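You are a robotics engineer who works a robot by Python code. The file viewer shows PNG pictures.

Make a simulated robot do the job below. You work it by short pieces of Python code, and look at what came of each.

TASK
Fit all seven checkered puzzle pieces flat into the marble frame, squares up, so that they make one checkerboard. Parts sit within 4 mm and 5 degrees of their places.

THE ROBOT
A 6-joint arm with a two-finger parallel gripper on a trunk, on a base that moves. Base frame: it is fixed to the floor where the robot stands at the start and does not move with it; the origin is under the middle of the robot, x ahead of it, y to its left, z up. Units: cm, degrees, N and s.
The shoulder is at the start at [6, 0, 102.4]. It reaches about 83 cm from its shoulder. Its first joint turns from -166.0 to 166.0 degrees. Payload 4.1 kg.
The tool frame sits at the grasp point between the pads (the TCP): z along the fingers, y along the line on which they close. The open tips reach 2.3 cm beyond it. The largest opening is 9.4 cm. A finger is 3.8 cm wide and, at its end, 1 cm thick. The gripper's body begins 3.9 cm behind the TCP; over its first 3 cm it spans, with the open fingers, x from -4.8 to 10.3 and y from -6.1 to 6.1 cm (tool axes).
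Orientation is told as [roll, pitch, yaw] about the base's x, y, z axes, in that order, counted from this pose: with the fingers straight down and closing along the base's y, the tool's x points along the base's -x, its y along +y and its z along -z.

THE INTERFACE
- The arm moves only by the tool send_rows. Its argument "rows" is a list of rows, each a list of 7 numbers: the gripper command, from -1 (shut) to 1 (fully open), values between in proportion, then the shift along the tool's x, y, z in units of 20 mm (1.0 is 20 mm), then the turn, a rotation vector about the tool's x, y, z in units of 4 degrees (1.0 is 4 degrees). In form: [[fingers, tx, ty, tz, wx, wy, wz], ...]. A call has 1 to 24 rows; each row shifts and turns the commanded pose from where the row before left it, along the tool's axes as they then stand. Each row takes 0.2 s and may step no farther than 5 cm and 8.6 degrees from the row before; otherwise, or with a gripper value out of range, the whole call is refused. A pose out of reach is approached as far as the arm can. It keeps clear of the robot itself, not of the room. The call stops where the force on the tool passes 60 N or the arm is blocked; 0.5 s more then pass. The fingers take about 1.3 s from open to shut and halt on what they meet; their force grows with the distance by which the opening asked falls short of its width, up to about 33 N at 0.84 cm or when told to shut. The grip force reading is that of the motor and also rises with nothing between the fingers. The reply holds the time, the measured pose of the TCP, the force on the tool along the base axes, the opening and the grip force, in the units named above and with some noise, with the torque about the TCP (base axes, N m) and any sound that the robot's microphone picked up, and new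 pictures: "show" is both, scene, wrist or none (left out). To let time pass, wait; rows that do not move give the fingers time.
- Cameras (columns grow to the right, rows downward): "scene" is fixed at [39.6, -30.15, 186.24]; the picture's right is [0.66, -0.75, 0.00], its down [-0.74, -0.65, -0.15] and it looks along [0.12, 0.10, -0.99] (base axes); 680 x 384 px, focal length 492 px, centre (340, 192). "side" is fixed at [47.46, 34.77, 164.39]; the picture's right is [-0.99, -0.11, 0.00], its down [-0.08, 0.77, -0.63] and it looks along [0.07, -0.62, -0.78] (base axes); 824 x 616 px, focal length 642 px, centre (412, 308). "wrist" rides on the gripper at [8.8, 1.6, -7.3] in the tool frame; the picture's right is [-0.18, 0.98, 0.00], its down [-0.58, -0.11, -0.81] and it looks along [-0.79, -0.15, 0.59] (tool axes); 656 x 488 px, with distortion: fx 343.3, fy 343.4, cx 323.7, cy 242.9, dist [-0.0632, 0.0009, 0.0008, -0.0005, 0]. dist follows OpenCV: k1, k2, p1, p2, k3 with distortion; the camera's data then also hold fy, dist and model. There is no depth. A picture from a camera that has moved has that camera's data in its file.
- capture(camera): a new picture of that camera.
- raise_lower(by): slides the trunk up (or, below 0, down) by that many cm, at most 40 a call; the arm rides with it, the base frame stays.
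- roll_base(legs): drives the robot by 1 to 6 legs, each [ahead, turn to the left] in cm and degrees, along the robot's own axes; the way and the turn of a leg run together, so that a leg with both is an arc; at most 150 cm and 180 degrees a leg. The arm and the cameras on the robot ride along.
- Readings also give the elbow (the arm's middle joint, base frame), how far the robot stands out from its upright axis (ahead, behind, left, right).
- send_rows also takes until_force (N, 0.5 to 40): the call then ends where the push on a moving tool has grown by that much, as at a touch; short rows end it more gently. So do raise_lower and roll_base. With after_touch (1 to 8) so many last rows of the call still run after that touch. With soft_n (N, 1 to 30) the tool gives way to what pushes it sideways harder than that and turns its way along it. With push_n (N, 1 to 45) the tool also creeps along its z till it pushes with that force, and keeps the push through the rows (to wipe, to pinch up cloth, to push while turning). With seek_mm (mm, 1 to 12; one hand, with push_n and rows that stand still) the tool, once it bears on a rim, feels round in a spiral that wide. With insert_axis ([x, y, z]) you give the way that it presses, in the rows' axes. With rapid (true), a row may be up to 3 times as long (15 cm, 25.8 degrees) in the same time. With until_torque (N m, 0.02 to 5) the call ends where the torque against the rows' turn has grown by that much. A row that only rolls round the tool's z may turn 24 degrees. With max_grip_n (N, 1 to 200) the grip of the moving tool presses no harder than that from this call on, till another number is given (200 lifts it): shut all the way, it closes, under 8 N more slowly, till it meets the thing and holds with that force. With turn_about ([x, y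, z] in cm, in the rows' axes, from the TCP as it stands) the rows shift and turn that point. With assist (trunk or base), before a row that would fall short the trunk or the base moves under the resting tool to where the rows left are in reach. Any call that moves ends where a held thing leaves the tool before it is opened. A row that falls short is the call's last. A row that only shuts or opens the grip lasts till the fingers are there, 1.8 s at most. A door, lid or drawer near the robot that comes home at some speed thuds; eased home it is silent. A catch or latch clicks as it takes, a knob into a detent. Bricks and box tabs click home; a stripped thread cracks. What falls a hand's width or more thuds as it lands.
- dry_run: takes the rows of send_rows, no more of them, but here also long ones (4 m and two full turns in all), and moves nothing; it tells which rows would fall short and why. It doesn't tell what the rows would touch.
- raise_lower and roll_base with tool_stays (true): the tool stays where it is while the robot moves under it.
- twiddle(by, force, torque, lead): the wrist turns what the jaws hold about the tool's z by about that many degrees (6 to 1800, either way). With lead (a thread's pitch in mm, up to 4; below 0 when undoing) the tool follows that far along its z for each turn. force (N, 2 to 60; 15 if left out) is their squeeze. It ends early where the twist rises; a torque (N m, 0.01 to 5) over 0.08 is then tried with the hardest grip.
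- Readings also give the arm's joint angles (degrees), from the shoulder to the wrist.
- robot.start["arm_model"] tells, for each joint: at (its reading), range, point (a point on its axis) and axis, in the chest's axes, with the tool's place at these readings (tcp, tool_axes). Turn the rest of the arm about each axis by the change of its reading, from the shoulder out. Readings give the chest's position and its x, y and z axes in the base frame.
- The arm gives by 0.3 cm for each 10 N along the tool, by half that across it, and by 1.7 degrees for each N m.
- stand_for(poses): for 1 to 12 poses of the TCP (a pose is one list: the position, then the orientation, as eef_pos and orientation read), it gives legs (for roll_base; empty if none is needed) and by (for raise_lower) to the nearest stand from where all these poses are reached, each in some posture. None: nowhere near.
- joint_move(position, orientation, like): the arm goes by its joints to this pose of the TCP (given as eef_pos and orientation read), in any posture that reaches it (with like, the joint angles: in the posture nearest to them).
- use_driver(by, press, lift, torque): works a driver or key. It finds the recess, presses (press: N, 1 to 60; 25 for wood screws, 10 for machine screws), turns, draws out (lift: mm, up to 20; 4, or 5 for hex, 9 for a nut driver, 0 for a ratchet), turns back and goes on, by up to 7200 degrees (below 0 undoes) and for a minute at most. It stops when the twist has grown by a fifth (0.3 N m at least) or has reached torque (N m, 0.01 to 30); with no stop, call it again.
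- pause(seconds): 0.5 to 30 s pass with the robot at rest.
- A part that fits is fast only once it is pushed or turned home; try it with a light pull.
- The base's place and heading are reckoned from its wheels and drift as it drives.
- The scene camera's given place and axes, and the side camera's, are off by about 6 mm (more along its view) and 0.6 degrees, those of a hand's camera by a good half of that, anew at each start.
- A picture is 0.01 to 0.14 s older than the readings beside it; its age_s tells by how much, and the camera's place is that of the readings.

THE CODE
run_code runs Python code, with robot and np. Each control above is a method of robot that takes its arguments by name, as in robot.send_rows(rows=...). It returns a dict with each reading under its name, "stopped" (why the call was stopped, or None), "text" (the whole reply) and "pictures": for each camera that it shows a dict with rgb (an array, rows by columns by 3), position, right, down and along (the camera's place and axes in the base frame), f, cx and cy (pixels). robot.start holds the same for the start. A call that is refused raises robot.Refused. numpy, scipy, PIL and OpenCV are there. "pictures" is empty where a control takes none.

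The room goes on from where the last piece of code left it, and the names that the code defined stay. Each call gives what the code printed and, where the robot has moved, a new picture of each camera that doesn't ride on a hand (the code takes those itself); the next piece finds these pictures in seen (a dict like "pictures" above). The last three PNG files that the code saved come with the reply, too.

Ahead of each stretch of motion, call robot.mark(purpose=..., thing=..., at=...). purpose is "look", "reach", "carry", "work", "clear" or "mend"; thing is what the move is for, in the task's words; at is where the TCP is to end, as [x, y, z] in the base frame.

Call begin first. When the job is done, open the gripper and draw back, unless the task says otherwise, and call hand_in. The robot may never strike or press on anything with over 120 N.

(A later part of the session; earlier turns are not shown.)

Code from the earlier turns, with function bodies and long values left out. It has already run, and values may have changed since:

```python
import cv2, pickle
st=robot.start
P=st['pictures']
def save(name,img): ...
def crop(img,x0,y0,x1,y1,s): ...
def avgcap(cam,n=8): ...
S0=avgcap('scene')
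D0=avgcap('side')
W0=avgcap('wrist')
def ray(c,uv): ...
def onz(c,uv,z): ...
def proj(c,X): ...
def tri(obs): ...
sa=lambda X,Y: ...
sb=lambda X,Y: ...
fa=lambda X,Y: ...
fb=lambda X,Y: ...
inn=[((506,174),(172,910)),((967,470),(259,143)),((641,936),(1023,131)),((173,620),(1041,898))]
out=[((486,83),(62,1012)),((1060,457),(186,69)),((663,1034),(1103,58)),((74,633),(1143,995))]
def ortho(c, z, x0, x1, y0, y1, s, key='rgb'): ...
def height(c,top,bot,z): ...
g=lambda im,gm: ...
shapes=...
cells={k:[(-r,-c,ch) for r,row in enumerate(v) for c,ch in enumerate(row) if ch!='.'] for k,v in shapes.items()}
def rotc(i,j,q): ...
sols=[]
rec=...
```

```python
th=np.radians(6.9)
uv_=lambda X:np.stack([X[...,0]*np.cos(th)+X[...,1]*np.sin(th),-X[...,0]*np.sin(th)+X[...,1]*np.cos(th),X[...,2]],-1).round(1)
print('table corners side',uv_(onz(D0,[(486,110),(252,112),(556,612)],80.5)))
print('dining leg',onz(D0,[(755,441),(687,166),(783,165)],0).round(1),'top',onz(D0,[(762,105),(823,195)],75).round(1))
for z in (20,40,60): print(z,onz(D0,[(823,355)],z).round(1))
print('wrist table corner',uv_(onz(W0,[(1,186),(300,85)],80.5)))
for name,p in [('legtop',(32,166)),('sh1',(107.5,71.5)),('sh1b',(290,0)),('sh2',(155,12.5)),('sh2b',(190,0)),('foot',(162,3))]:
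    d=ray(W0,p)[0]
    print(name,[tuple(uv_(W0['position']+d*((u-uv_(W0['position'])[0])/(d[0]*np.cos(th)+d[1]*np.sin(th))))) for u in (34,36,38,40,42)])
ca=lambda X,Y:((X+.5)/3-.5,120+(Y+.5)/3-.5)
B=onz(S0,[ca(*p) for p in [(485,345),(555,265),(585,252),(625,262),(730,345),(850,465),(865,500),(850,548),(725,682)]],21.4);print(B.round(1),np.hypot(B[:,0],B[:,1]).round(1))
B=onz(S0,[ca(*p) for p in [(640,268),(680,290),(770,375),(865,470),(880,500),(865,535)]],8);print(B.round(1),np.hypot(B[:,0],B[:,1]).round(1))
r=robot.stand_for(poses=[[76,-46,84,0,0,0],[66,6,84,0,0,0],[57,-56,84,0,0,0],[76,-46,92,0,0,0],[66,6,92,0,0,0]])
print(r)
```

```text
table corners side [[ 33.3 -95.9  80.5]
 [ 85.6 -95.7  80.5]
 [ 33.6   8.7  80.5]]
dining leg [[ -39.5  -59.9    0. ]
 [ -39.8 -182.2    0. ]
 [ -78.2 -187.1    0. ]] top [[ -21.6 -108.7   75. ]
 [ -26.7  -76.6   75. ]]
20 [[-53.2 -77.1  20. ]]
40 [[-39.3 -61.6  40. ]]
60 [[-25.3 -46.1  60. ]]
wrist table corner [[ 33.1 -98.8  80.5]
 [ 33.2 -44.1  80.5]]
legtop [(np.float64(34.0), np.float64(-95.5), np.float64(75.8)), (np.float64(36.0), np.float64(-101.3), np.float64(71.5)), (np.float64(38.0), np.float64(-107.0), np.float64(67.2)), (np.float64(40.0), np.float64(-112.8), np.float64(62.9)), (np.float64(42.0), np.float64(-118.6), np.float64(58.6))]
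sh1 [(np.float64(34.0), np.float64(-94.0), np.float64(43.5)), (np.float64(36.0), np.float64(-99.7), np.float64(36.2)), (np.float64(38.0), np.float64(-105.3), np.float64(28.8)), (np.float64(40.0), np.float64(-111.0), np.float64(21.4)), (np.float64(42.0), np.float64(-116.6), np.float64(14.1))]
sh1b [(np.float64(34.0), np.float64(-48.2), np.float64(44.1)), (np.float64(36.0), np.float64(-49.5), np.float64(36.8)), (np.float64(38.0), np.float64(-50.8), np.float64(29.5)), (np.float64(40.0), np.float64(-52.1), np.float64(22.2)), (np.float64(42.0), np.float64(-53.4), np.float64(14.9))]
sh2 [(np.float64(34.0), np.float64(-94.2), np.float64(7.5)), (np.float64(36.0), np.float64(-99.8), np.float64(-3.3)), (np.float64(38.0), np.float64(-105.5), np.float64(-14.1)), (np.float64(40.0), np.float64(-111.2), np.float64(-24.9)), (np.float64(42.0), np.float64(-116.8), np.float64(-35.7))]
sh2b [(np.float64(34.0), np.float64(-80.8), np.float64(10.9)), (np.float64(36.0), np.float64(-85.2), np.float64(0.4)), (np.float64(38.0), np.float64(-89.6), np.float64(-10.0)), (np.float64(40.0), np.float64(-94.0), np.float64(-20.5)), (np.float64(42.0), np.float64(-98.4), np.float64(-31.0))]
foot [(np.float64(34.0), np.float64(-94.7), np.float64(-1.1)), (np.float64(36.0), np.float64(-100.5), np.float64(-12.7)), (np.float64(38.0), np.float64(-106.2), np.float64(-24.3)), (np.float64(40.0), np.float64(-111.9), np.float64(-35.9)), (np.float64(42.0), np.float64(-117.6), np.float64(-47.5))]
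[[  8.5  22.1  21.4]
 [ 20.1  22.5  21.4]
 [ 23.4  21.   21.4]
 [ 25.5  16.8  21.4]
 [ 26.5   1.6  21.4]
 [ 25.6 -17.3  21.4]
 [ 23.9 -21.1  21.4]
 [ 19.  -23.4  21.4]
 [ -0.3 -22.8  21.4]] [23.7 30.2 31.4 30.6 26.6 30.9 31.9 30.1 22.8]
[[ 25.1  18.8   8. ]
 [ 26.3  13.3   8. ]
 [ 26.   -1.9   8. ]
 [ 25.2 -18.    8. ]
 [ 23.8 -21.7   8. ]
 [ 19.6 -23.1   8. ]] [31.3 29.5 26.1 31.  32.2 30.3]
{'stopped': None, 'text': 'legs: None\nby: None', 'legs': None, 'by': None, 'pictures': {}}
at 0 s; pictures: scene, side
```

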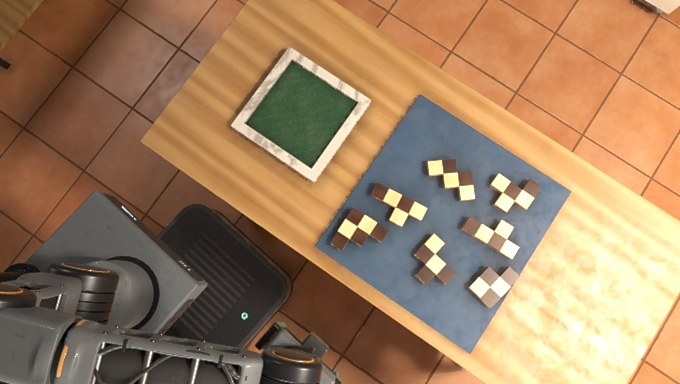

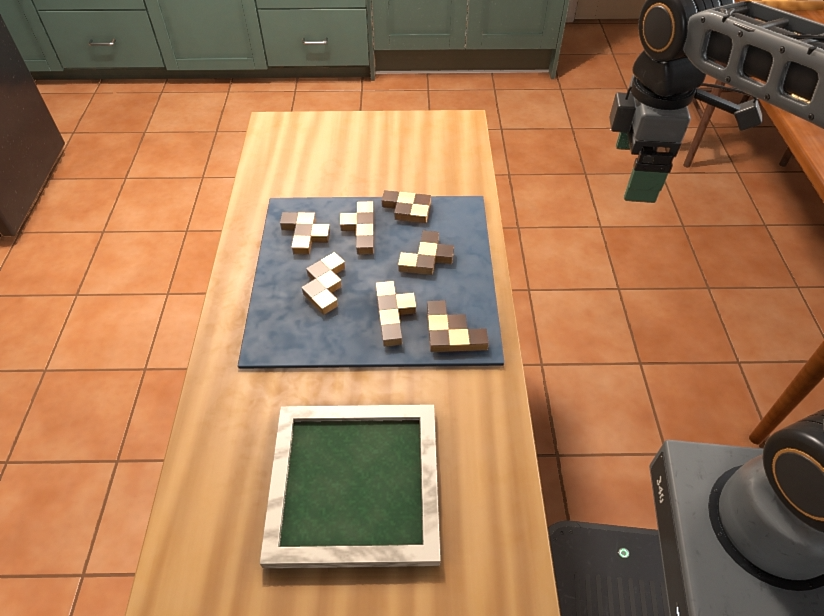

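```python
from scipy.spatial.transform import Rotation as Ro
R0=np.diag([-1.,1,-1])
def Rof(o): return Ro.from_euler('xyz',o,degrees=True).as_matrix()@R0
def oof(R): return Ro.from_matrix(R@R0).as_euler('xyz',degrees=True)
def row(p0,Ra,p1,Rb,g):
    return [float(g)]+list(map(float,Ra.T@(np.array(p1)-np.array(p0))/2))+list(map(float,np.degrees(Ro.from_matrix(Ra.T@Rb).as_rotvec())/4))
p0=np.array(st['eef_pos']);Ra=Rof([0,0,0])
for z in (84,92):
  for d in (58,60,62,63,64,65,66):
    p=[6+d*np.cos(-.6),d*np.sin(-.6),z]
    r=robot.dry_run(rows=[row(p0,Ra,p,Ra,1)])
    print(z,d,r['text'][:400].replace('\n',' | '))
for ps in ([[76,-46,84,0,0,0]],[[76,-46,84,0,0,0],[60,0,84,0,0,0]],[[74,-46,84,0,0,0],[64,3,84,0,0,0]],[[50,-26,84,0,0,0],[64,3,84,0,0,0]]):
    print(robot.stand_for(poses=ps)['text'])
```

```text
84 58 every row is in reach
84 60 every row is in reach
84 62 every row is in reach
84 63 every row is in reach
84 64 every row is in reach
84 65 every row is in reach
84 66 would fall short: row 1 (row 1: the arm is stretched; short by 0.9 cm and 0.0 degrees; no clear posture reaches the last pose from here; it does with the base 10.0 cm ahead and 0.0 to the left; it does with the tool turned by [0.0, -30.0, 0.0] degrees about the base axes; with assist the robot looks for a place from which the rows are in reach)
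92 58 every row is in reach
92 60 every row is in reach
92 62 every row is in reach
92 63 every row is in reach
92 64 every row is in reach
92 65 every row is in reach
92 66 would fall short: row 1 (row 1: the arm is stretched; short by 1.7 cm and 0.0 degrees; no clear posture reaches the last pose from here; it does with the base 10.0 cm ahead and 0.0 to the left; it does with the tool turned by [0.0, -30.0, 0.0] degrees about the base axes; with assist the robot looks for a place from which the rows are in reach)
legs: None
by: None
legs: [[0.0, -3.6], [120.23, 0.0], [0.0, -86.4]]
by: 0.0
legs: [[0.0, -7.1], [120.93, 0.0], [0.0, -82.9]]
by: 0.0
legs: []
by: 0.0
at 0 s; pictures: scene, side
```

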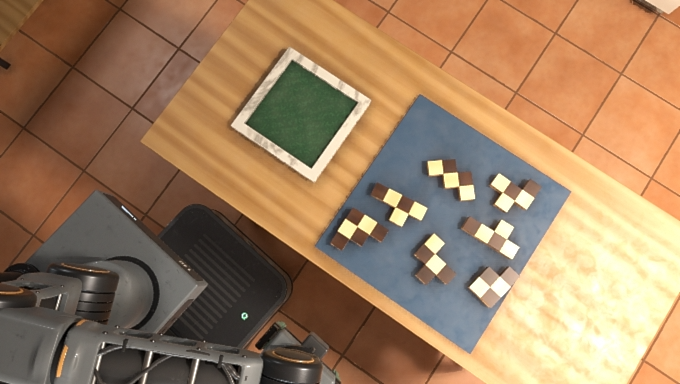

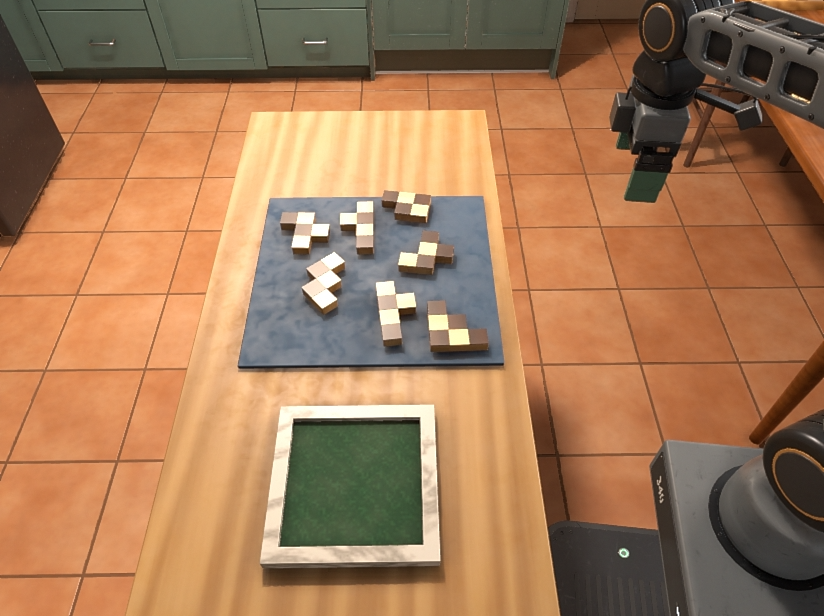

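```python
from scipy.optimize import least_squares
from scipy.ndimage import map_coordinates, gaussian_filter1d
def Rz(a):
    a=np.radians(a);c,s=np.cos(a),np.sin(a);return np.array([[c,-s,0],[s,c,0],[0,0,1.]])
def rv(v): return Ro.from_rotvec(np.radians(v)).as_matrix()
# edge samples of a piece: (cell-unit xy), outward normal (0 if inner), tangent, level (0 top, 1 bottom)
def psamples(k,n=6,bottom=True):
    S={(i,j) for i,j,_ in cells[k]};o=[]
    for i,j in S:
        for di,dj in ((1,0),(0,1),(-1,0),(0,-1)):
            inner=(i+di,j+dj) in S
            if inner and di+dj<0: continue
            for t in np.linspace(-.33,.33,n):
                for lv in ((0,) if inner or not bottom else (0,1)):
                    o.append([i+di/2-dj*t,j+dj/2+di*t,0 if inner else di,0 if inner else dj,-dj,di,lv])
    return np.array(o,float)
def plocal(sm,V):
    return np.stack([sm[:,0]*V['s'][0]-sm[:,2]*V['g'][0],sm[:,1]*V['s'][0]-sm[:,3]*V['g'][0],-sm[:,6]*V['h'][0]],1)
def fsamples(n=24):
    o=[]
    for di,dj in ((1,0),(0,1),(-1,0),(0,-1)):
        for t in np.linspace(-.93,.93,n):
            for sg in (-1,1): o.append([di-dj*t,dj+di*t,sg*di,sg*dj,-dj,di,0,sg>0])
            o.append([di-dj*t,dj+di*t,-di,-dj,-dj,di,1,0])
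    return np.array(o,float)
def flocal(sm,V):
    a=np.where(sm[:,7]>0,V['fo'][0],V['fi'][0])
    return np.stack([sm[:,0]*a,sm[:,1]*a,-sm[:,6]*V['fd'][0]],1)
def boxes(k,V):
    if k=='frame':
        a,b=V['fi'][0],V['fo'][0]
        return [([a,-b,-1.7],[b,b,0]),([-b,-b,-1.7],[-a,b,0]),([-b,a,-1.7],[b,b,0]),([-b,-b,-1.7],[b,-a,0])]
    s=V['s'][0];g=max(V['g'][0],0)
    return [([(i-.5)*s+g,(j-.5)*s+g,-V['h'][0]],[(i+.5)*s-g,(j+.5)*s-g,0]) for i,j,_ in cells[k]]
def hidden(X,C,R,t,bx,m=-.02):
    Xl=(X-t)@R;Cl=(C-t)@R;d=Cl-Xl;d[np.abs(d)<1e-9]=1e-9;hid=np.zeros(len(X),bool)
    for lo,hi in bx:
        a=(np.array(lo)-m-Xl)/d;b=(np.array(hi)+m-Xl)/d
        t0=np.minimum(a,b).max(1);t1=np.maximum(a,b).min(1)
        hid|=(t1>np.maximum(t0,0))&(t0<1)
    return hid
def findedge(img,uv,nr,rng,along=1.0,thr=6):
    ts=np.arange(-rng-2,rng+2.01,.25);tg=np.stack([-nr[:,1],nr[:,0]],1)
    prof=0
    for a in np.linspace(-along,along,5):
        pts=uv[:,None,:]+ts[None,:,None]*nr[:,None,:]+a*tg[:,None,:]
        prof=prof+np.stack([map_coordinates(img[...,c],[pts[...,1],pts[...,0]],order=1,mode='nearest') for c in range(3)],-1)/5
    gr=gaussian_filter1d(prof,2.5,axis=1,order=1)*4;m=np.linalg.norm(gr,axis=2)
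    wgt=np.exp(-.5*(ts/(rng*.9))**2)*(np.abs(ts)<=rng)
    pk=np.zeros_like(m,bool);pk[:,1:-1]=(m[:,1:-1]>=m[:,:-2])&(m[:,1:-1]>m[:,2:])
    i=np.clip(np.argmax(m*wgt*pk,1),1,len(ts)-2);r=np.arange(len(uv))
    a,b,c=m[r,i-1],m[r,i],m[r,i+1];off=ts[i]+.25*.5*(a-c)/np.minimum(a-2*b+c,-1e-6)
    ok=pk[r,i]&(b>thr)&(np.abs(ts[i])<=rng)
    lum=gr[r,i].sum(1)/np.sqrt(3)/np.maximum(b,1e-6)
    return uv+off[:,None]*nr,ok,lum*np.minimum(b/80,1),b
def adj(c,d):
    c=dict(c);R=rv(d[3:6]);c['position']=c['position']+d[:3]
    for a in ('right','down','along'): c[a]=R@c[a]
    return c
# wrist camera mount (tool frame) from the start readings
print(Rof(st['orientation']).T@(P['wrist']['position']-st['eef_pos']),[Rof(st['orientation']).T@P['wrist'][a] for a in ('right','down','along')])
for i in range(6):
    c=robot.capture(camera='wrist')['pictures']['wrist'];print(c['position'],c['right'],c['along'])
```

```text
[ 8.91248225  1.40168644 -7.31245754] [array([-0.18258424,  0.98321919, -0.00141604]), array([-0.58188918, -0.10929132, -0.80591048]), array([-0.79245832, -0.14628401,  0.59205622])]
[ 17.11 -32.83 120.84] [ 1.843e-01  9.829e-01 -3.000e-04] [ 0.7922 -0.1487 -0.5918]
[ 17.11 -32.83 120.84] [ 1.843e-01  9.829e-01 -3.000e-04] [ 0.7922 -0.1487 -0.5918]
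[ 17.11 -32.83 120.84] [ 1.843e-01  9.829e-01 -3.000e-04] [ 0.7922 -0.1487 -0.5918]
[ 17.11 -32.83 120.84] [ 1.843e-01  9.829e-01 -3.000e-04] [ 0.7922 -0.1487 -0.5918]
[ 17.11 -32.83 120.84] [ 1.843e-01  9.829e-01 -3.000e-04] [ 0.7922 -0.1487 -0.5918]
[ 17.11 -32.83 120.84] [ 1.843e-01  9.829e-01 -3.000e-04] [ 0.7922 -0.1487 -0.5918]
at 0 s; pictures: none, as the robot has not moved
```

```python
o2w=lambda c,r:np.array([85-r/16,15-c/16])
init={'A':[(646,565),(693,555),(740,548),(652,611),(700,603),(660,659)],
'B':[(651,444),(697,431),(745,419),(791,407),(757,466)],
'C':[(739,253),(773,218),(808,251),(841,217),(877,248)],
'D':[(904,454),(902,503),(951,504),(999,507),(948,554)],
'E':[(1033,89),(941,145),(989,141),(1038,136),(993,190)],
'F':[(1048,262),(958,326),(1007,318),(1055,311),(1104,303)],
'G':[(1161,372),(1110,417),(1159,420),(1107,466),(1156,469)]}
def fit2d(a,b):
    am,bm=a.mean(0),b.mean(0);A=a-am;B=b-bm
    t=np.degrees(np.arctan2((A[:,0]*B[:,1]-A[:,1]*B[:,0]).sum(),(A*B).sum()))
    return np.r_[bm-Rz(t)[:2,:2]@am,t]
V={};PR={}
def addv(k,v,sd,mean=None):
    V[k]=np.atleast_1d(np.array(v,float));PR[k]=(V[k].copy() if mean is None else np.array(mean,float),np.ones(len(V[k]))*sd)
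for k in cells: addv('p'+k,fit2d(np.array([c[:2] for c in cells[k]])*3.,np.array([o2w(*p) for p in init[k]])),[5,5,20])
addv('s',3.0,.05);addv('g',.03,.1);addv('h',1.8,.2);addv('zt',82.95,3)
addv('frame',[59.42,-1.25,7.0],[5,5,10]);addv('zf',81.75,3);addv('fi',9.15,.5);addv('fo',11.2,.5);addv('fd',1.0,.3)
addv('scene',np.zeros(6),[.5,.5,.9,.5,.5,.5]);addv('side',np.zeros(6),[.5,.7,.8,.5,.5,.5]);addv('mount',np.zeros(6),[.35,.3,.35,.35,.35,.35])
for c in ('scene','side','wrist'): addv('b'+c,.2,.5)
Rm=np.stack([R0.T@P['wrist'][a] for a in ('right','down','along')],1);u_,_,vt_=np.linalg.svd(Rm);Rm=u_@vt_;tm=np.array([8.8,1.6,-7.3])
def toolpose(vw,V):
    d=V['t'+vw['id']];p=vw['p']+d[:3];R=rv(d[3:])@vw['R']
    if vw.get('base'):
        b=V[vw['base']];Rb=rv(b[3:]);p=Rb@(p-BC)+BC+b[:3];R=Rb@R
    return p,R
BC=np.array([60.,-20,82])
def wcam(p,R,V):
    c={a:P['wrist'][a] for a in ('f','fy','cx','cy','dist')};m=V['mount'];Rc=R@rv(m[3:])@Rm
    c.update(position=p+R@(tm+m[:3]),right=Rc[:,0],down=Rc[:,1],along=Rc[:,2]);return c
def camof(vw,V):
    if vw['cam']=='wrist': return wcam(*toolpose(vw,V),V)
    return adj({a:b for a,b in P[vw['cam']].items() if a!='rgb'},V[vw['cam']])
def objpose(o,vw,V):
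    if o=='frame': v=V[o];return Rz(v[2]),np.array([v[0],v[1],V['zf'][0]])
    v=V[o]
    if o[0]=='p': return Rz(v[2]),np.array([v[0],v[1],V['zt'][0]])
    if o[0]=='q':
        R,t=objpose('frame',vw,V);return R@Rz(v[2]),t+R@[v[0],v[1],V['h'][0]-V['fd'][0]]
    if o[0]=='h':
        p,R=toolpose(vw,V);R=R@R0;return R@rv([v[4],v[5],0])@Rz(v[2]),p+R@[v[0],v[1],v[3]]
kind=lambda o:'frame' if o=='frame' else o[1]
def wpts(o,sm,vw,V):
    R,t=objpose(o,vw,V);return (flocal(sm,V) if o=='frame' else plocal(sm,V))@R.T+t,R
def gripboxes(w):
    h=w/2
    return [([-2.0,h-.03,-2.6],[2.0,h+1.5,2.4]),([-2.0,-h-1.5,-2.6],[2.0,-h+.03,2.4]),([-2.3,h-.3,-4],[2.3,h+2,-2.2]),([-2.3,-h-2,-4],[2.3,-h+.3,-2.2]),([-3,-7,-12],[3,7,-3.4])]
def measure(vw,rng):
    c=camof(vw,V);vw['obs']=[];H,Wd=vw['img'].shape[:2]
    for o in vw['objs']:
        R,t=objpose(o,vw,V);near=np.linalg.norm(t-c['position'])<30
        sm=fsamples(60 if near else 24) if o=='frame' else psamples(kind(o),8 if near else 4)
        X,R=wpts(o,sm,vw,V);T=np.c_[sm[:,4:6],0*sm[:,0]]@R.T;N=np.c_[sm[:,2:4],0*sm[:,0]]@R.T
        dv=X-c['position'];dist=np.linalg.norm(dv,axis=1)
        uv=proj(c,X);tg=proj(c,X+.05*T)-uv;tg/=np.linalg.norm(tg,axis=1,keepdims=True);nr=np.stack([tg[:,1],-tg[:,0]],1)
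        ok=(dv@c['along']>.55*dist)&(uv[:,0]>6)&(uv[:,0]<Wd-7)&(uv[:,1]>6)&(uv[:,1]<H-7)
        face=(N*dv).sum(1)<-1e-6
        hh=V['fd'][0] if o=='frame' else V['h'][0]
        wall=np.abs(((proj(c,X-[0,0,hh])-uv)*nr).sum(1))
        ok&=(sm[:,6]==0)|(face&(wall>(2.5 if o=='frame' else 4)))
        ok&=~(face&(wall<2.5)&(wall>.3))
        for o2 in vw['objs']:
            R2,t2=objpose(o2,vw,V);ok&=~hidden(X,c['position'],R2,t2,boxes(kind(o2),V),-.02 if o2==o else .0)
            if o2!=o: ok&=~(hidden(X,c['position'],R2,t2,boxes(kind(o2),V),.2)&((sm[:,6]==1)|(o2[0]=='h')|(o=='frame')))
        if vw['cam']=='wrist':
            p,Rt=toolpose(vw,V);ok&=~hidden(X,c['position'],Rt,p,gripboxes(vw['w']),.12)
        if ok.sum()==0: continue
        e,k2,lum,mag=findedge(vw['img'],uv[ok],nr[ok],rng,1.5)
        if k2.sum(): vw['obs'].append((o,sm[ok][k2],e[k2],nr[ok][k2],lum[k2]))
def vres(vw,V):
    c=camof(vw,V)
    return [((e-proj(c,wpts(o,sm,vw,V)[0]))*nr).sum(1)+V['b'+vw['cam']][0]*lum for o,sm,e,nr,lum in vw['obs']]
def solve(vws,keys,sig=.4,nfev=15):
    n=np.cumsum([0]+[len(V[k]) for k in keys])
    def f(x):
        U=dict(V);U.update({k:x[n[i]:n[i+1]] for i,k in enumerate(keys)})
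        r=np.concatenate([a for vw in vws for a in vres(vw,U)])/sig
        r=np.sign(r)*np.sqrt(np.log1p(r*r))*.7
        return np.concatenate([r]+[(U[k]-PR[k][0])/PR[k][1] for k in keys]+[fn(U) for fn in EXTRA])
    s=least_squares(f,np.concatenate([V[k] for k in keys]),max_nfev=nfev,x_scale='jac')
    sd=np.sqrt(np.diag(np.linalg.inv(s.jac.T@s.jac)))
    for i,k in enumerate(keys): V[k]=s.x[n[i]:n[i+1]].copy();SD[k]=sd[n[i]:n[i+1]]
EXTRA=[];SD={}
def show(keys):
    for k in keys: print(k,V[k].round(3),'+-',SD.get(k,np.zeros(1)).round(3))
def overlay(vw,box,s):
    im=crop(np.clip(vw['img'],0,255).astype(np.uint8),*box,s).copy();c=camof(vw,V)
    for o,sm,e,nr,lum in vw['obs']:
        for pts,col in ((e,(0,255,255)),(proj(c,wpts(o,sm,vw,V)[0]),(255,0,0))):
            for q in ((pts-box[:2]+.5)*s-.5): cv2.circle(im,(int(round(q[0])),int(round(q[1]))),1,col,-1)
    return im
np.set_printoptions(suppress=True,linewidth=160)
objs=['p'+k for k in cells]+['frame']
views=[dict(id='S0',cam='scene',img=S0['rgbf'],objs=list(objs)),dict(id='D0',cam='side',img=D0['rgbf'],objs=list(objs)),
 dict(id='W0',cam='wrist',img=W0['rgbf'],objs=list(objs),p=np.array([26.0,-34.24,113.56]),R=Rof([0,0,0]),w=9.41)]
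addv('tW0',np.zeros(6),[.05,.05,.05,.1,.1,.1])
# coarse start by hand-picked corners in all three pictures
wa=lambda X,Y:np.array([190+(X+.5)/5-.5,70+(Y+.5)/5-.5])
cor=[('pA',(-.5,-.5),(237,482),(944,798),(1093,430)),('pB',(-.5,-2.5),(492,417),(679,623),(886,689)),('pB',(-.5,-1.5),(430,385),(689,693),(976,662)),('pC',(-.5,-.5),(667,217),(333,592),(905,903)),('pC',(-1.5,-1.5),(746,282),(352,500),(789,917)),('pE',(-1.5,-1.5),(1025,353),(264,269),(540,1018)),('pD',(-.5,-.5),(624,619),(789,420),(558,667)),('pG',(-1.5,-.5),(901,787),(766,168),(190,765)),('pF',(-.5,-1.5),(921,512),(484,270),(463,908))]
def corres(U):
    r=[]
    for o,ij,a,b,c in cor:
        R,t=objpose(o,None,U);X=t+R@[ij[0]*U['s'][0],ij[1]*U['s'][0],0]
        r.append(proj(camof(views[2],U),X)[0]-wa(*c))
    return np.concatenate(r)/.3
allk=lambda:list(V.keys())
for rng in (2.5,1.5):
    for vw in views[:2]: measure(vw,rng)
    EXTRA=[corres];solve(views[:2],allk())
print(corres(V).round(1)*.3);EXTRA=[]
for rng in (2,1.5):
    for vw in views: measure(vw,rng)
    solve(views,allk())
show(allk());print([np.median(np.abs(np.concatenate(vres(v,V)))) for v in views])
save('a.png',overlay(views[0],(220,35,560,330),4));save('b.png',overlay(views[1],(250,170,510,580),4));save('c.png',overlay(views[2],(190,70,656,300),3))
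```

```text
[ 0.15 -0.06 -0.75  0.06  0.12  0.09  0.27 -0.24  0.21 -0.21 -0.36  0.12  0.09  0.21  0.24 -0.24  0.06  0.24]
pA [ 49.154 -25.244   8.449] +- [0.305 0.273 0.29 ]
pB [ 56.689 -25.645  13.442] +- [0.332 0.285 0.311]
pC [ 68.373 -31.228  46.589] +- [0.388 0.312 0.325]
pD [ 55.803 -41.388  -2.134] +- [0.343 0.309 0.328]
pE [ 77.978 -43.522   4.385] +- [0.449 0.359 0.405]
pF [ 66.807 -44.504   8.426] +- [0.394 0.338 0.328]
pG [ 61.041 -54.407  -3.525] +- [0.383 0.365 0.379]
s [3.] +- [0.021]
g [0.019] +- [0.009]
h [1.695] +- [0.02]
zt [84.781] +- [0.452]
frame [58.705 -1.338  6.734] +- [0.338 0.329 0.232]
zf [84.177] +- [0.455]
fi [9.034] +- [0.062]
fo [11.028] +- [0.076]
fd [0.825] +- [0.032]
scene [-0.122 -0.293  1.639  0.22   0.295 -0.125] +- [0.364 0.31  0.478 0.147 0.2   0.226]
side [-0.354 -0.309  0.103 -0.421 -0.085 -0.313] +- [0.345 0.474 0.402 0.087 0.09  0.223]
mount [-0.264  0.16   0.325  0.015  0.299 -0.105] +- [0.283 0.255 0.313 0.113 0.127 0.23 ]
bscene [0.309] +- [0.044]
bside [0.167] +- [0.042]
bwrist [0.185] +- [0.041]
tW0 [ 0.005  0.004 -0.007 -0.004  0.023  0.005] +- [0.05  0.05  0.05  0.096 0.096 0.098]
[np.float64(0.05953666298496807), np.float64(0.11176408688652535), np.float64(0.08481179752232393)]
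at 0 s; pictures: a.png, b.png, c.png
```

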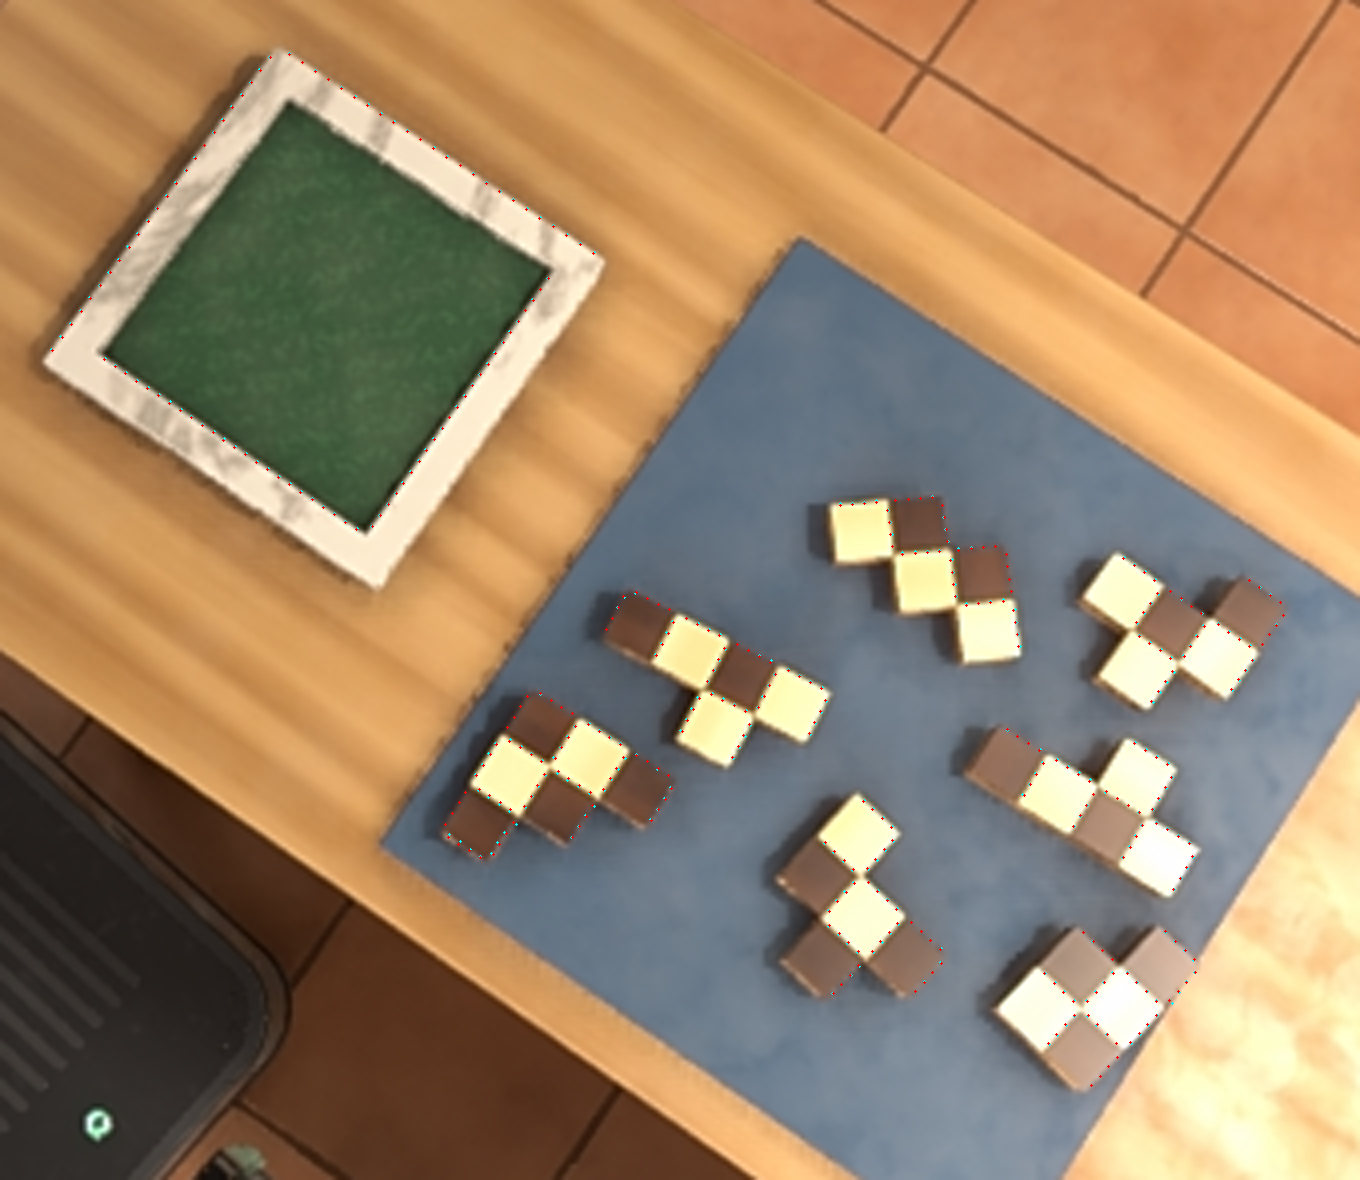

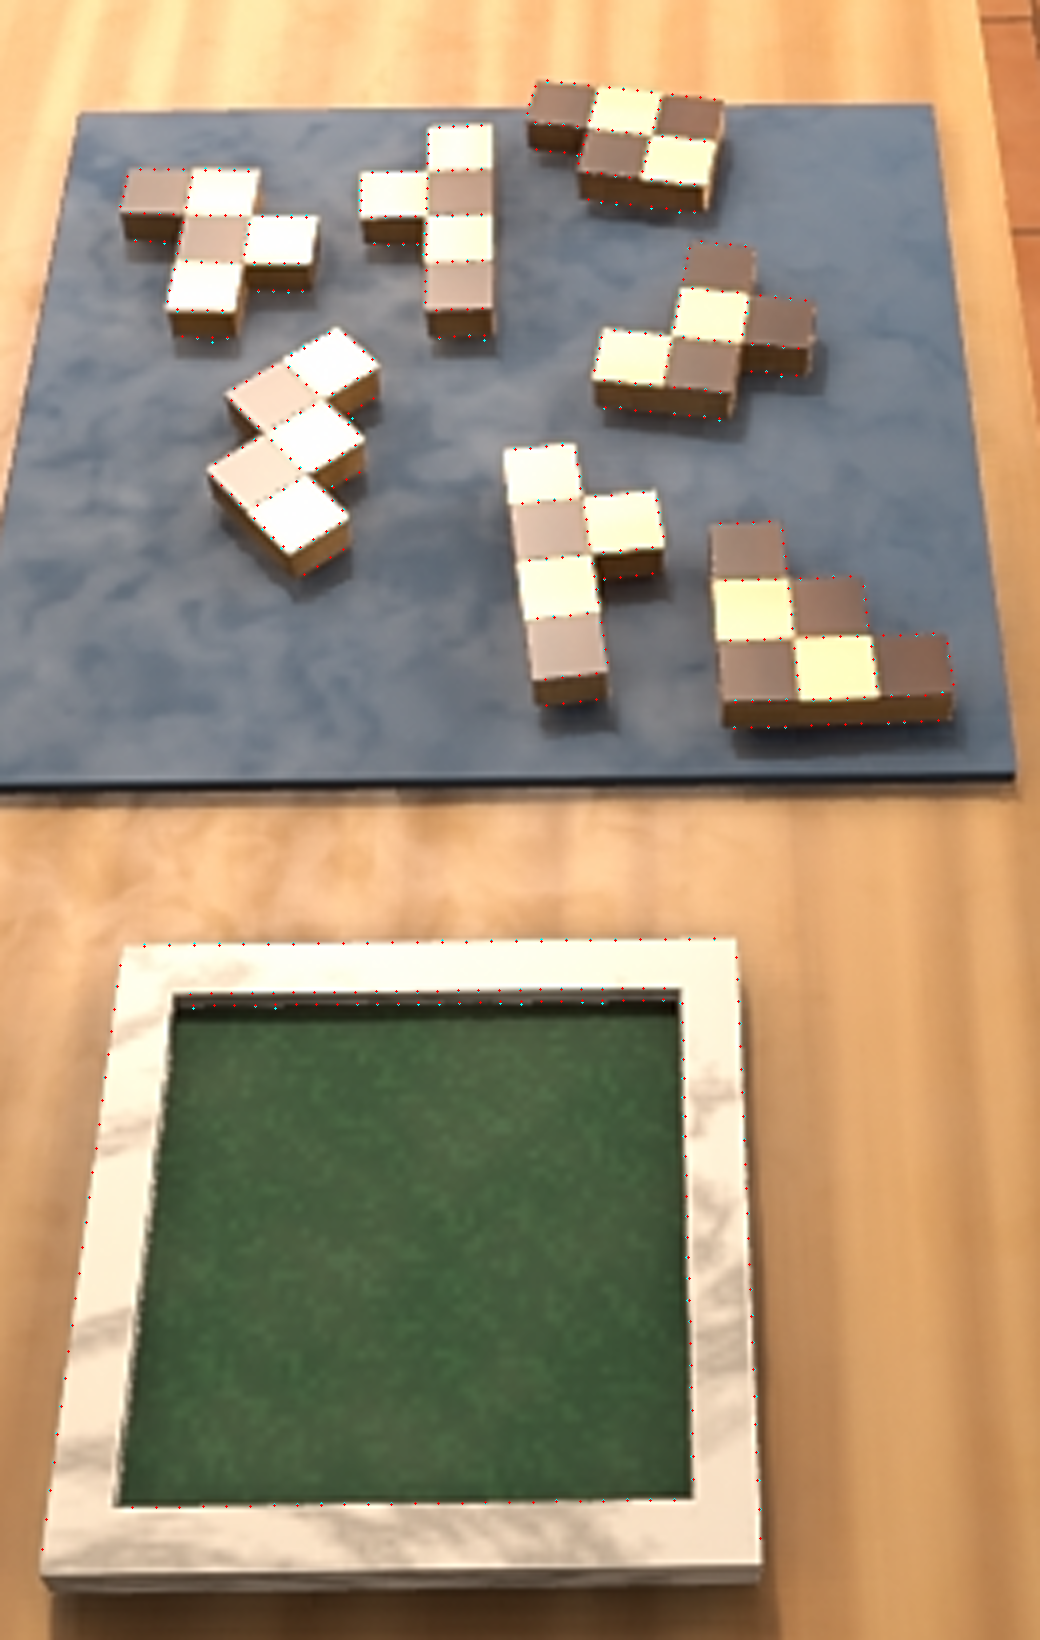

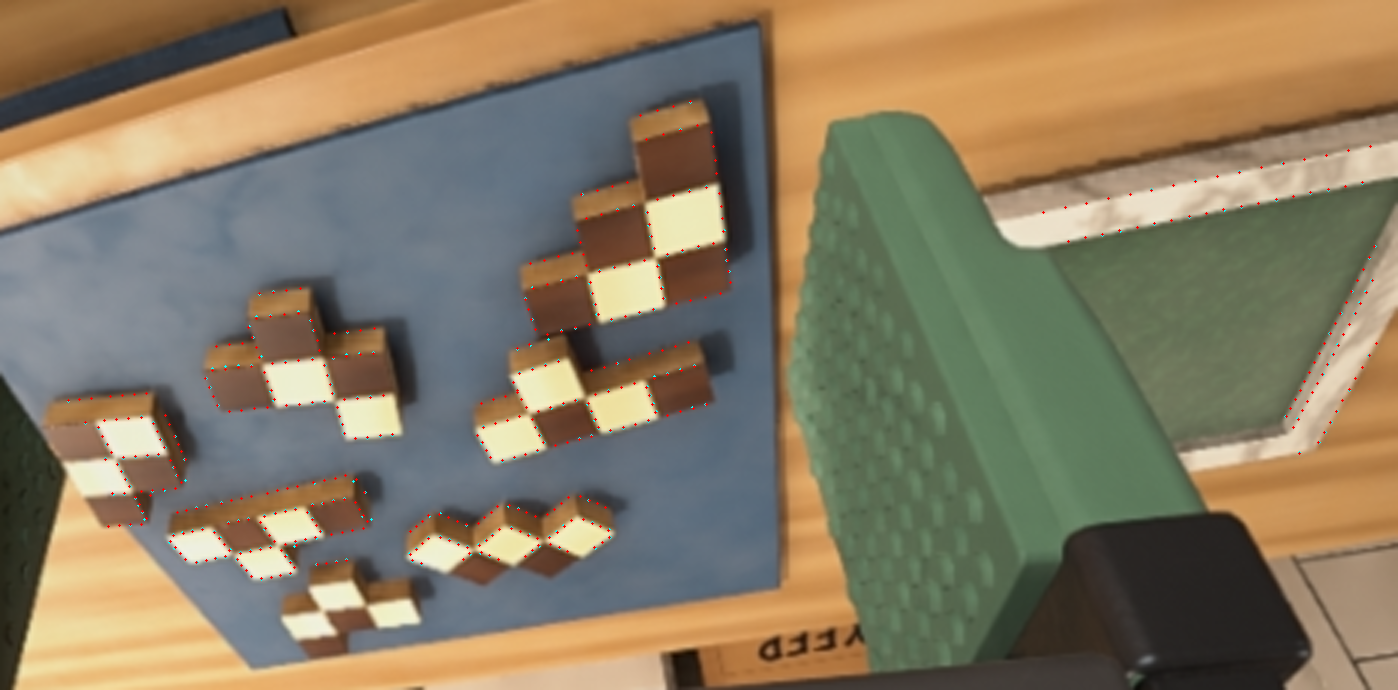

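```python
cS,cD=camof(views[0],V),camof(views[1],V)
print(uv_(onz(cS,[(141,141),(488,383)],82.6)),uv_(onz(cD,[(486,110),(556,612)],82.6)))
B=onz(cS,[ca(*p) for p in [(640,268),(680,290),(770,375),(865,470),(880,500),(865,535)]],8);print(B.round(1),np.hypot(B[:,0],B[:,1]).round(1))
foot=np.array([[sx*19+7*np.cos(a),sy*16+7*np.sin(a)] for sx in(-1,1) for sy in(-1,1) for a in np.linspace(0,6.28,40)])
def simb(legs):
    x=np.zeros(2);h=0;o=[]
    for d,t in legs:
        for i in range(50):
            h+=t/100;x=x+d/50*Rz(h)[:2,0];h+=t/100
            f=foot@Rz(h)[:2,:2].T+x;u=f@[np.cos(th),np.sin(th)];sh=x+6*Rz(h)[:2,0]
            o.append([*x,h,u.max(),u.min(),np.linalg.norm(np.r_[sh-[43,-39],19.3]),*sh])
    return np.array(o)
for legs in ([[-8,-70],[24,0],[10,77]],[[-7,-65],[24,0],[9,72]],[[-9,-60],[27,0],[8,66.8]],[[-9,-68],[28,0],[8,74.8]],[[-9,-75],[28,0],[10,81.8]],[[-9,-78],[27,0],[11,84.8]]):
    o=simb(legs);sh=o[-1,6:]
    print(legs,o[-1,:3].round(1),'umax',o[:50,3].max().round(1),o[50:,3].max().round(1),o[-1,3].round(1),'umin',o[:,4].min().round(1),'arm',o[:,5].max().round(1),'reach',np.linalg.norm(sh-[63.5,6.8]).round(1),np.linalg.norm(sh-[71.7,-47]).round(1))
```

```text
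[[ 33.2  17.4  82.6]
 [ 33.  -72.5  82.6]] [[ 32.5 -95.   82.6]
 [ 33.5   8.4  82.6]]
[[ 24.   19.7   8. ]
 [ 25.2  14.2   8. ]
 [ 24.9  -1.2   8. ]
 [ 24.1 -17.5   8. ]
 [ 22.6 -21.2   8. ]
 [ 18.4 -22.6   8. ]] [31.1 29.  24.9 29.8 31.  29.2]
[[-8, -70], [24, 0], [10, 77]] [ 10.  -23.1   7. ] umax 29.0 34.9 33.1 umin -35.7 arm 63.3 reach 55.8 61.0
[[-7, -65], [24, 0], [9, 72]] [ 11.9 -22.3   7. ] umax 29.1 37.1 35.2 umin -35.5 arm 62.2 reach 53.7 59.5
[[-9, -60], [27, 0], [8, 66.8]] [ 12.8 -22.5   6.8] umax 28.4 38.1 36.0 umin -37.0 arm 63.8 reach 53.1 58.6
[[-9, -68], [28, 0], [8, 74.8]] [  9.9 -25.    6.8] umax 28.7 35.2 32.8 umin -36.4 arm 64.1 reach 56.9 60.3
[[-9, -75], [28, 0], [10, 81.8]] [  8.2 -27.1   6.8] umax 28.9 32.9 30.9 umin -35.9 arm 64.4 reach 59.5 61.1
[[-9, -78], [27, 0], [11, 84.8]] [  7.3 -27.    6.8] umax 29.0 31.8 30.0 umin -35.7 arm 64.6 reach 60.2 62.0
at 0 s; pictures: none, as the robot has not moved
```

```python
for legs in ([[-8,-80],[28,0],[8,86.8],[2.5,0]],[[-7,-82],[27,0],[9,88.8],[2.5,0]]):
    o=simb(legs);sh=o[-1,6:]
    print(legs,o[-1,:3].round(1),'umax',o[:50,3].max().round(1),o[50:150,3].max().round(1),o[-1,3].round(1),'umin',o[:,4].min().round(1),'arm',o[:,5].max().round(1),'reach',np.linalg.norm(sh-[63.5,6.8]).round(1),np.linalg.norm(sh-[71.7,-47]).round(1))
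CMD=dict(p=np.array([26.0,-34.24,113.56]),R=Rof([0,0,0]),g=1.0);LOG=[]
gw=lambda w:2*w/9.4-1
def rep(r):
    global last
    last=r;LOG.append((CMD['p'].copy(),CMD['R'].copy(),{k:v for k,v in r.items() if k!='pictures'}))
    print('cmd',CMD['p'].round(2),oof(CMD['R']).round(2));print(r['text'])
def mkrows(poses):
    rows=[];p,R=CMD['p'],CMD['R']
    for p1,R1,g1 in poses: rows.append(row(p,R,p1,R1,g1));p,R=np.array(p1),R1
    return rows
def send(poses,**kw):
    r=robot.send_rows(rows=mkrows(poses),**kw)
    CMD.update(p=np.array(poses[-1][0],float),R=poses[-1][1],g=poses[-1][2]);rep(r);return r
def path(p1,R1,g1=None,via=(),dyaw=None,step=4.0,turn=8.3,t0=0.,nmin=1):
    # Bezier path with eased ends; the turn starts at fraction t0
    g1=CMD['g'] if g1 is None else g1;cp=np.array([CMD['p'],*via,p1],float)
    if dyaw is None: dyaw=(oof(R1)[2]-oof(CMD['R'])[2])
    rest=Ro.from_matrix((Rz(dyaw)@CMD['R']).T@R1).as_rotvec()
    def ease(t,a=.18):
        t=np.clip(t,0,1);v=1/(1-a)
        return v*t*t/(2*a) if t<a else (1-v*(1-t)**2/(2*a) if t>1-a else v*(t-a/2))
    for n in range(nmin,60):
        o=[]
        for i in range(1,n+1):
            s=ease(i/n);c=cp
            while len(c)>1: c=c[:-1]*(1-s)+c[1:]*s
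            q=ease((i/n-t0)/(1-t0),.08)
            o.append((c[0],Rz(dyaw*q)@CMD['R']@Ro.from_rotvec(rest*q).as_matrix(),CMD['g']+(g1-CMD['g'])*q))
        a=np.array(mkrows(o))
        if np.linalg.norm(a[:,1:4],axis=1).max()*2<=step and np.linalg.norm(a[:,4:],axis=1).max()*4<=turn: return o
robot.mark(purpose='reach',thing='first checkered puzzle piece',at=[43,-39,104])
r=send(path([43,-39,104],Rof([0,0,40])),show='wrist')
c=r['pictures']['wrist'];print({a:b for a,b in c.items() if a!='rgb'})
W1=avgcap('wrist');print({a:b for a,b in W1.items() if a[:3]!='rgb'})
print(CMD['R'].T@(W1['position']-CMD['p']))
save('a.png',W1['rgb'])
```

```text
[[-8, -80], [28, 0], [8, 86.8], [2.5, 0]] [  7.5 -26.9   6.8] umax 29.3 30.6 30.3 umin -35.2 arm 63.8 reach 59.9 61.8
[[-7, -82], [27, 0], [9, 88.8], [2.5, 0]] [  7.8 -27.2   6.8] umax 29.6 30.6 30.5 umin -34.6 arm 63.0 reach 59.8 61.4
cmd [ 43. -39. 104.] [ 0.  0. 40.]
t: 1.9
eef_pos: [42.95, -38.82, 103.9]
orientation: [-0.2, 0.3, 40.0]
wrist_force: [-0.5, 0.4, 0.5]
moment: [-0.03, 0.0, -0.01]
grip_width: 9.41
grasp_force: 0.0
joint angles: [46.4, 33.1, 0.0, 71.4, -0.2, 75.4, -86.3]
elbow: [20.02, -14.08, 126.7]
joints allow a turn about the tool's z of: [250.0, -80.0]
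trunk travel left (down, up): [-45.4, 13.6]
robot x, y, heading: [-0.22, -0.33, 0.1]
stands out: [48.4, 25.5, 26.8, 45.4]
chest position: [-0.11, -0.01, 102.48]
chest axes: [[1.0, 0.0, 0.0002], [0.0, 1.0, 0.0], [-0.0002, 0.0, 1.0]]
{'position': array([ 35.18, -43.45, 111.17]), 'right': array([-0.4897,  0.8719, -0.0028]), 'down': array([0.5167, 0.2928, 0.8046]), 'along': array([ 0.7023,  0.3925, -0.5938]), 'f': 343.3, 'cx': 323.7, 'cy': 242.9, 'fy': 343.4, 'dist': array([-0.0632,  0.0009,  0.0008, -0.0005,  0.    ]), 'model': 'radial', 'age_s': 0.025}
{'position': array([ 35.18, -43.45, 111.17]), 'right': array([-0.4897,  0.8719, -0.0028]), 'down': array([0.5167, 0.2928, 0.8046]), 'along': array([ 0.7023,  0.3925, -0.5938]), 'f': 343.3, 'cx': 323.7, 'cy': 242.9, 'fy': 343.4, 'dist': array([-0.0632,  0.0009,  0.0008, -0.0005,  0.    ]), 'model': 'radial', 'age_s': 0.025, 'sd': np.float32(4.6698613)}
[ 8.85087241  1.61770134 -7.17      ]
at 2 s; pictures: scene, side, a.png
```

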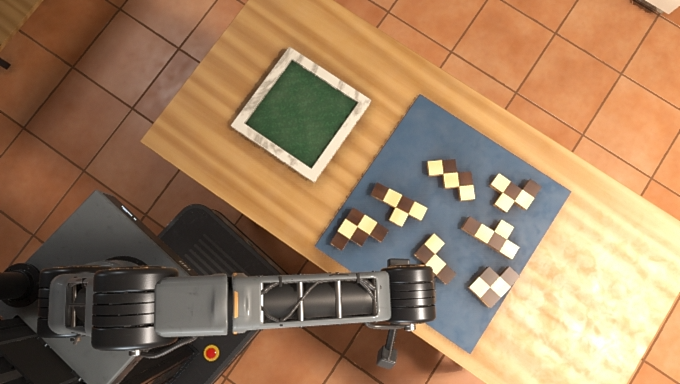

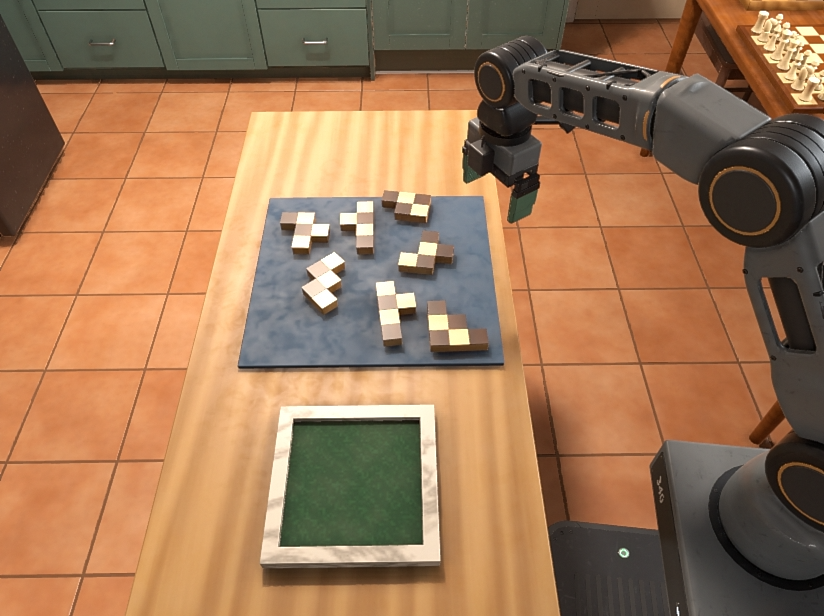

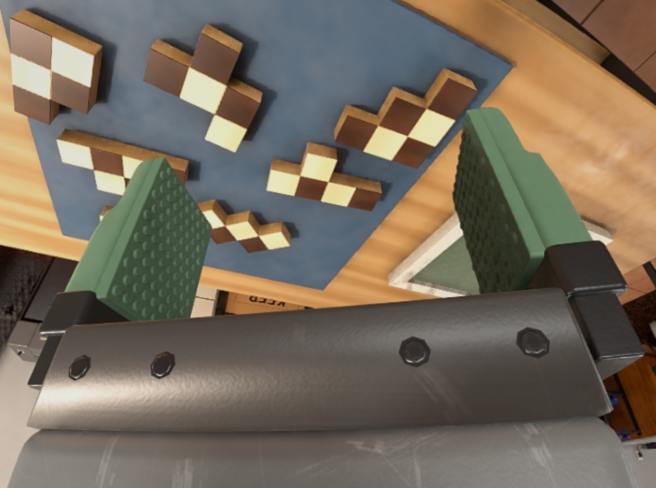

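```python
def gripboxes(w):
    h=w/2
    return [([-1.9,h,-2.6],[1.9,h+1.0,2.3]),([-1.9,-h-1.0,-2.6],[1.9,-h,2.3]),([-1.9,h,-2.6],[1.9,h+1.3,.6]),([-1.9,-h-1.3,-2.6],[1.9,-h,.6]),([-1.9,h-.1,-4],[2.1,h+1.5,-2.3]),([-1.9,-h-1.5,-4],[2.1,-h+.1,-2.3]),([-2,-6,-12],[2,6,-3.8])]
def givenpose(c):
    Rc=np.stack([c[a] for a in('right','down','along')],1);u_,_,v_=np.linalg.svd(Rc@Rm.T);R=u_@v_
    return c['position']-R@tm,R
AM=st['arm_model']
def fk(r):
    p=np.array(AM['tcp'],float);R=np.array(AM['tool_axes']).T
    for i in range(6,-1,-1):
        Q=rv(np.array(AM['axis'][i])*(r['joint angles'][i]-AM['at'][i]));p=Q@(p-AM['point'][i])+AM['point'][i];R=Q@R
    C=np.array(r['chest axes']).T
    return C@p+r['chest position'],C@R
for c,r_ in ((W0,st),(W1,last)):
    p,R=givenpose(c);q,Q=fk(r_);print('cam',p.round(2),oof(R).round(2),'fk',q.round(2),oof(Q).round(2),'read',r_['eef_pos'],r_['orientation'])
def wview(id,c,objs,base=None,sd=(.08,.08,.08,.15,.15,.15)):
    p,R=givenpose(c);addv('t'+id,np.zeros(6),sd)
    return dict(id=id,cam='wrist',img=c['rgbf'],objs=list(objs),p=p,R=R,w=last['grip_width'],base=base)
views[2]['p'],views[2]['R']=givenpose(W0)
views.append(wview('W1',W1,objs))
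for rng in (7,4,2,1.5):
    measure(views[3],rng)
    if rng<3: measure(views[2],rng)
    solve(views,allk(),sig=max(.4,rng/4))
show(allk());print([np.median(np.abs(np.concatenate(vres(v,V)))) for v in views])
im=overlay(views[3],(0,0,656,400),2)
c0=wcam(np.zeros(3),np.eye(3),V)
for sy in(-1,1):
    q=proj(c0,[[1.9,sy*4.705,-2.3],[1.9,sy*4.705,2.3],[-1.9,sy*4.705,2.3],[-1.9,sy*4.705,-2.3]]);print(q)
    cv2.polylines(im,[np.round((q+.5)*2-.5).astype(np.int32)],True,(255,255,0),1)
save('a.png',im);save('b.png',crop(W1['rgb'],250,55,520,230,6));save('c.png',crop(W1['rgb'],0,0,270,290,5))
```

```text
cam [ 25.91 -34.43 113.54] [-0.  0. -0.] fk [ 25.92 -34.25 113.62] [-0.01 -0.    0.  ] read [26.02, -34.26, 113.53] [-0.1, 0.0, -0.1]
cam [ 42.95 -39.05 103.85] [-0.12  0.17 39.94] fk [ 42.83 -38.89 104.04] [-0.12  0.18 39.95] read [42.95, -38.82, 103.9] [-0.2, 0.3, 40.0]
pA [ 49.482 -25.371   8.379] +- [0.15  0.146 0.246]
pB [ 57.064 -25.768  13.503] +- [0.171 0.159 0.262]
pC [ 68.83  -31.392  46.596] +- [0.221 0.196 0.282]
pD [ 56.187 -41.608  -2.163] +- [0.192 0.203 0.26 ]
pE [ 78.492 -43.761   4.487] +- [0.278 0.256 0.358]
pF [ 67.262 -44.74    8.414] +- [0.234 0.234 0.28 ]
pG [ 61.465 -54.695  -3.354] +- [0.236 0.266 0.267]
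s [3.019] +- [0.017]
g [0.021] +- [0.006]
h [1.695] +- [0.014]
zt [84.478] +- [0.391]
frame [59.097 -1.334  6.752] +- [0.18  0.174 0.225]
zf [83.848] +- [0.394]
fi [9.09] +- [0.049]
fo [11.1] +- [0.06]
fd [0.819] +- [0.025]
scene [-0.039 -0.375  1.898  0.177  0.185 -0.117] +- [0.321 0.257 0.437 0.132 0.178 0.219]
side [-0.113 -0.097  0.29  -0.408 -0.129 -0.293] +- [0.254 0.307 0.376 0.075 0.08  0.217]
mount [-0.488  0.213  0.39   0.031  0.299 -0.121] +- [0.186 0.17  0.309 0.09  0.093 0.221]
bscene [0.308] +- [0.044]
bside [0.164] +- [0.038]
bwrist [0.185] +- [0.028]
tW0 [ 0.008 -0.006 -0.02  -0.026  0.003 -0.008] +- [0.048 0.048 0.045 0.083 0.084 0.083]
tW1 [-0.016  0.027  0.032  0.003  0.066  0.03 ] +- [0.074 0.074 0.06  0.09  0.094 0.087]
[np.float64(0.05851325406925888), np.float64(0.11611450919336774), np.float64(0.09176461291048724), np.float64(0.08763774669957783)]
[[123.34205049 271.91329714]
 [170.49554418 156.78394814]
 [217.1174924  226.18547026]
 [192.91551605 328.87782025]]
[[506.96920044 231.41191089]
 [457.43549923 111.82798775]
 [445.94811458 198.36345387]
 [477.07687621 307.23864145]]
at 2 s; pictures: a.png, b.png, c.png
```

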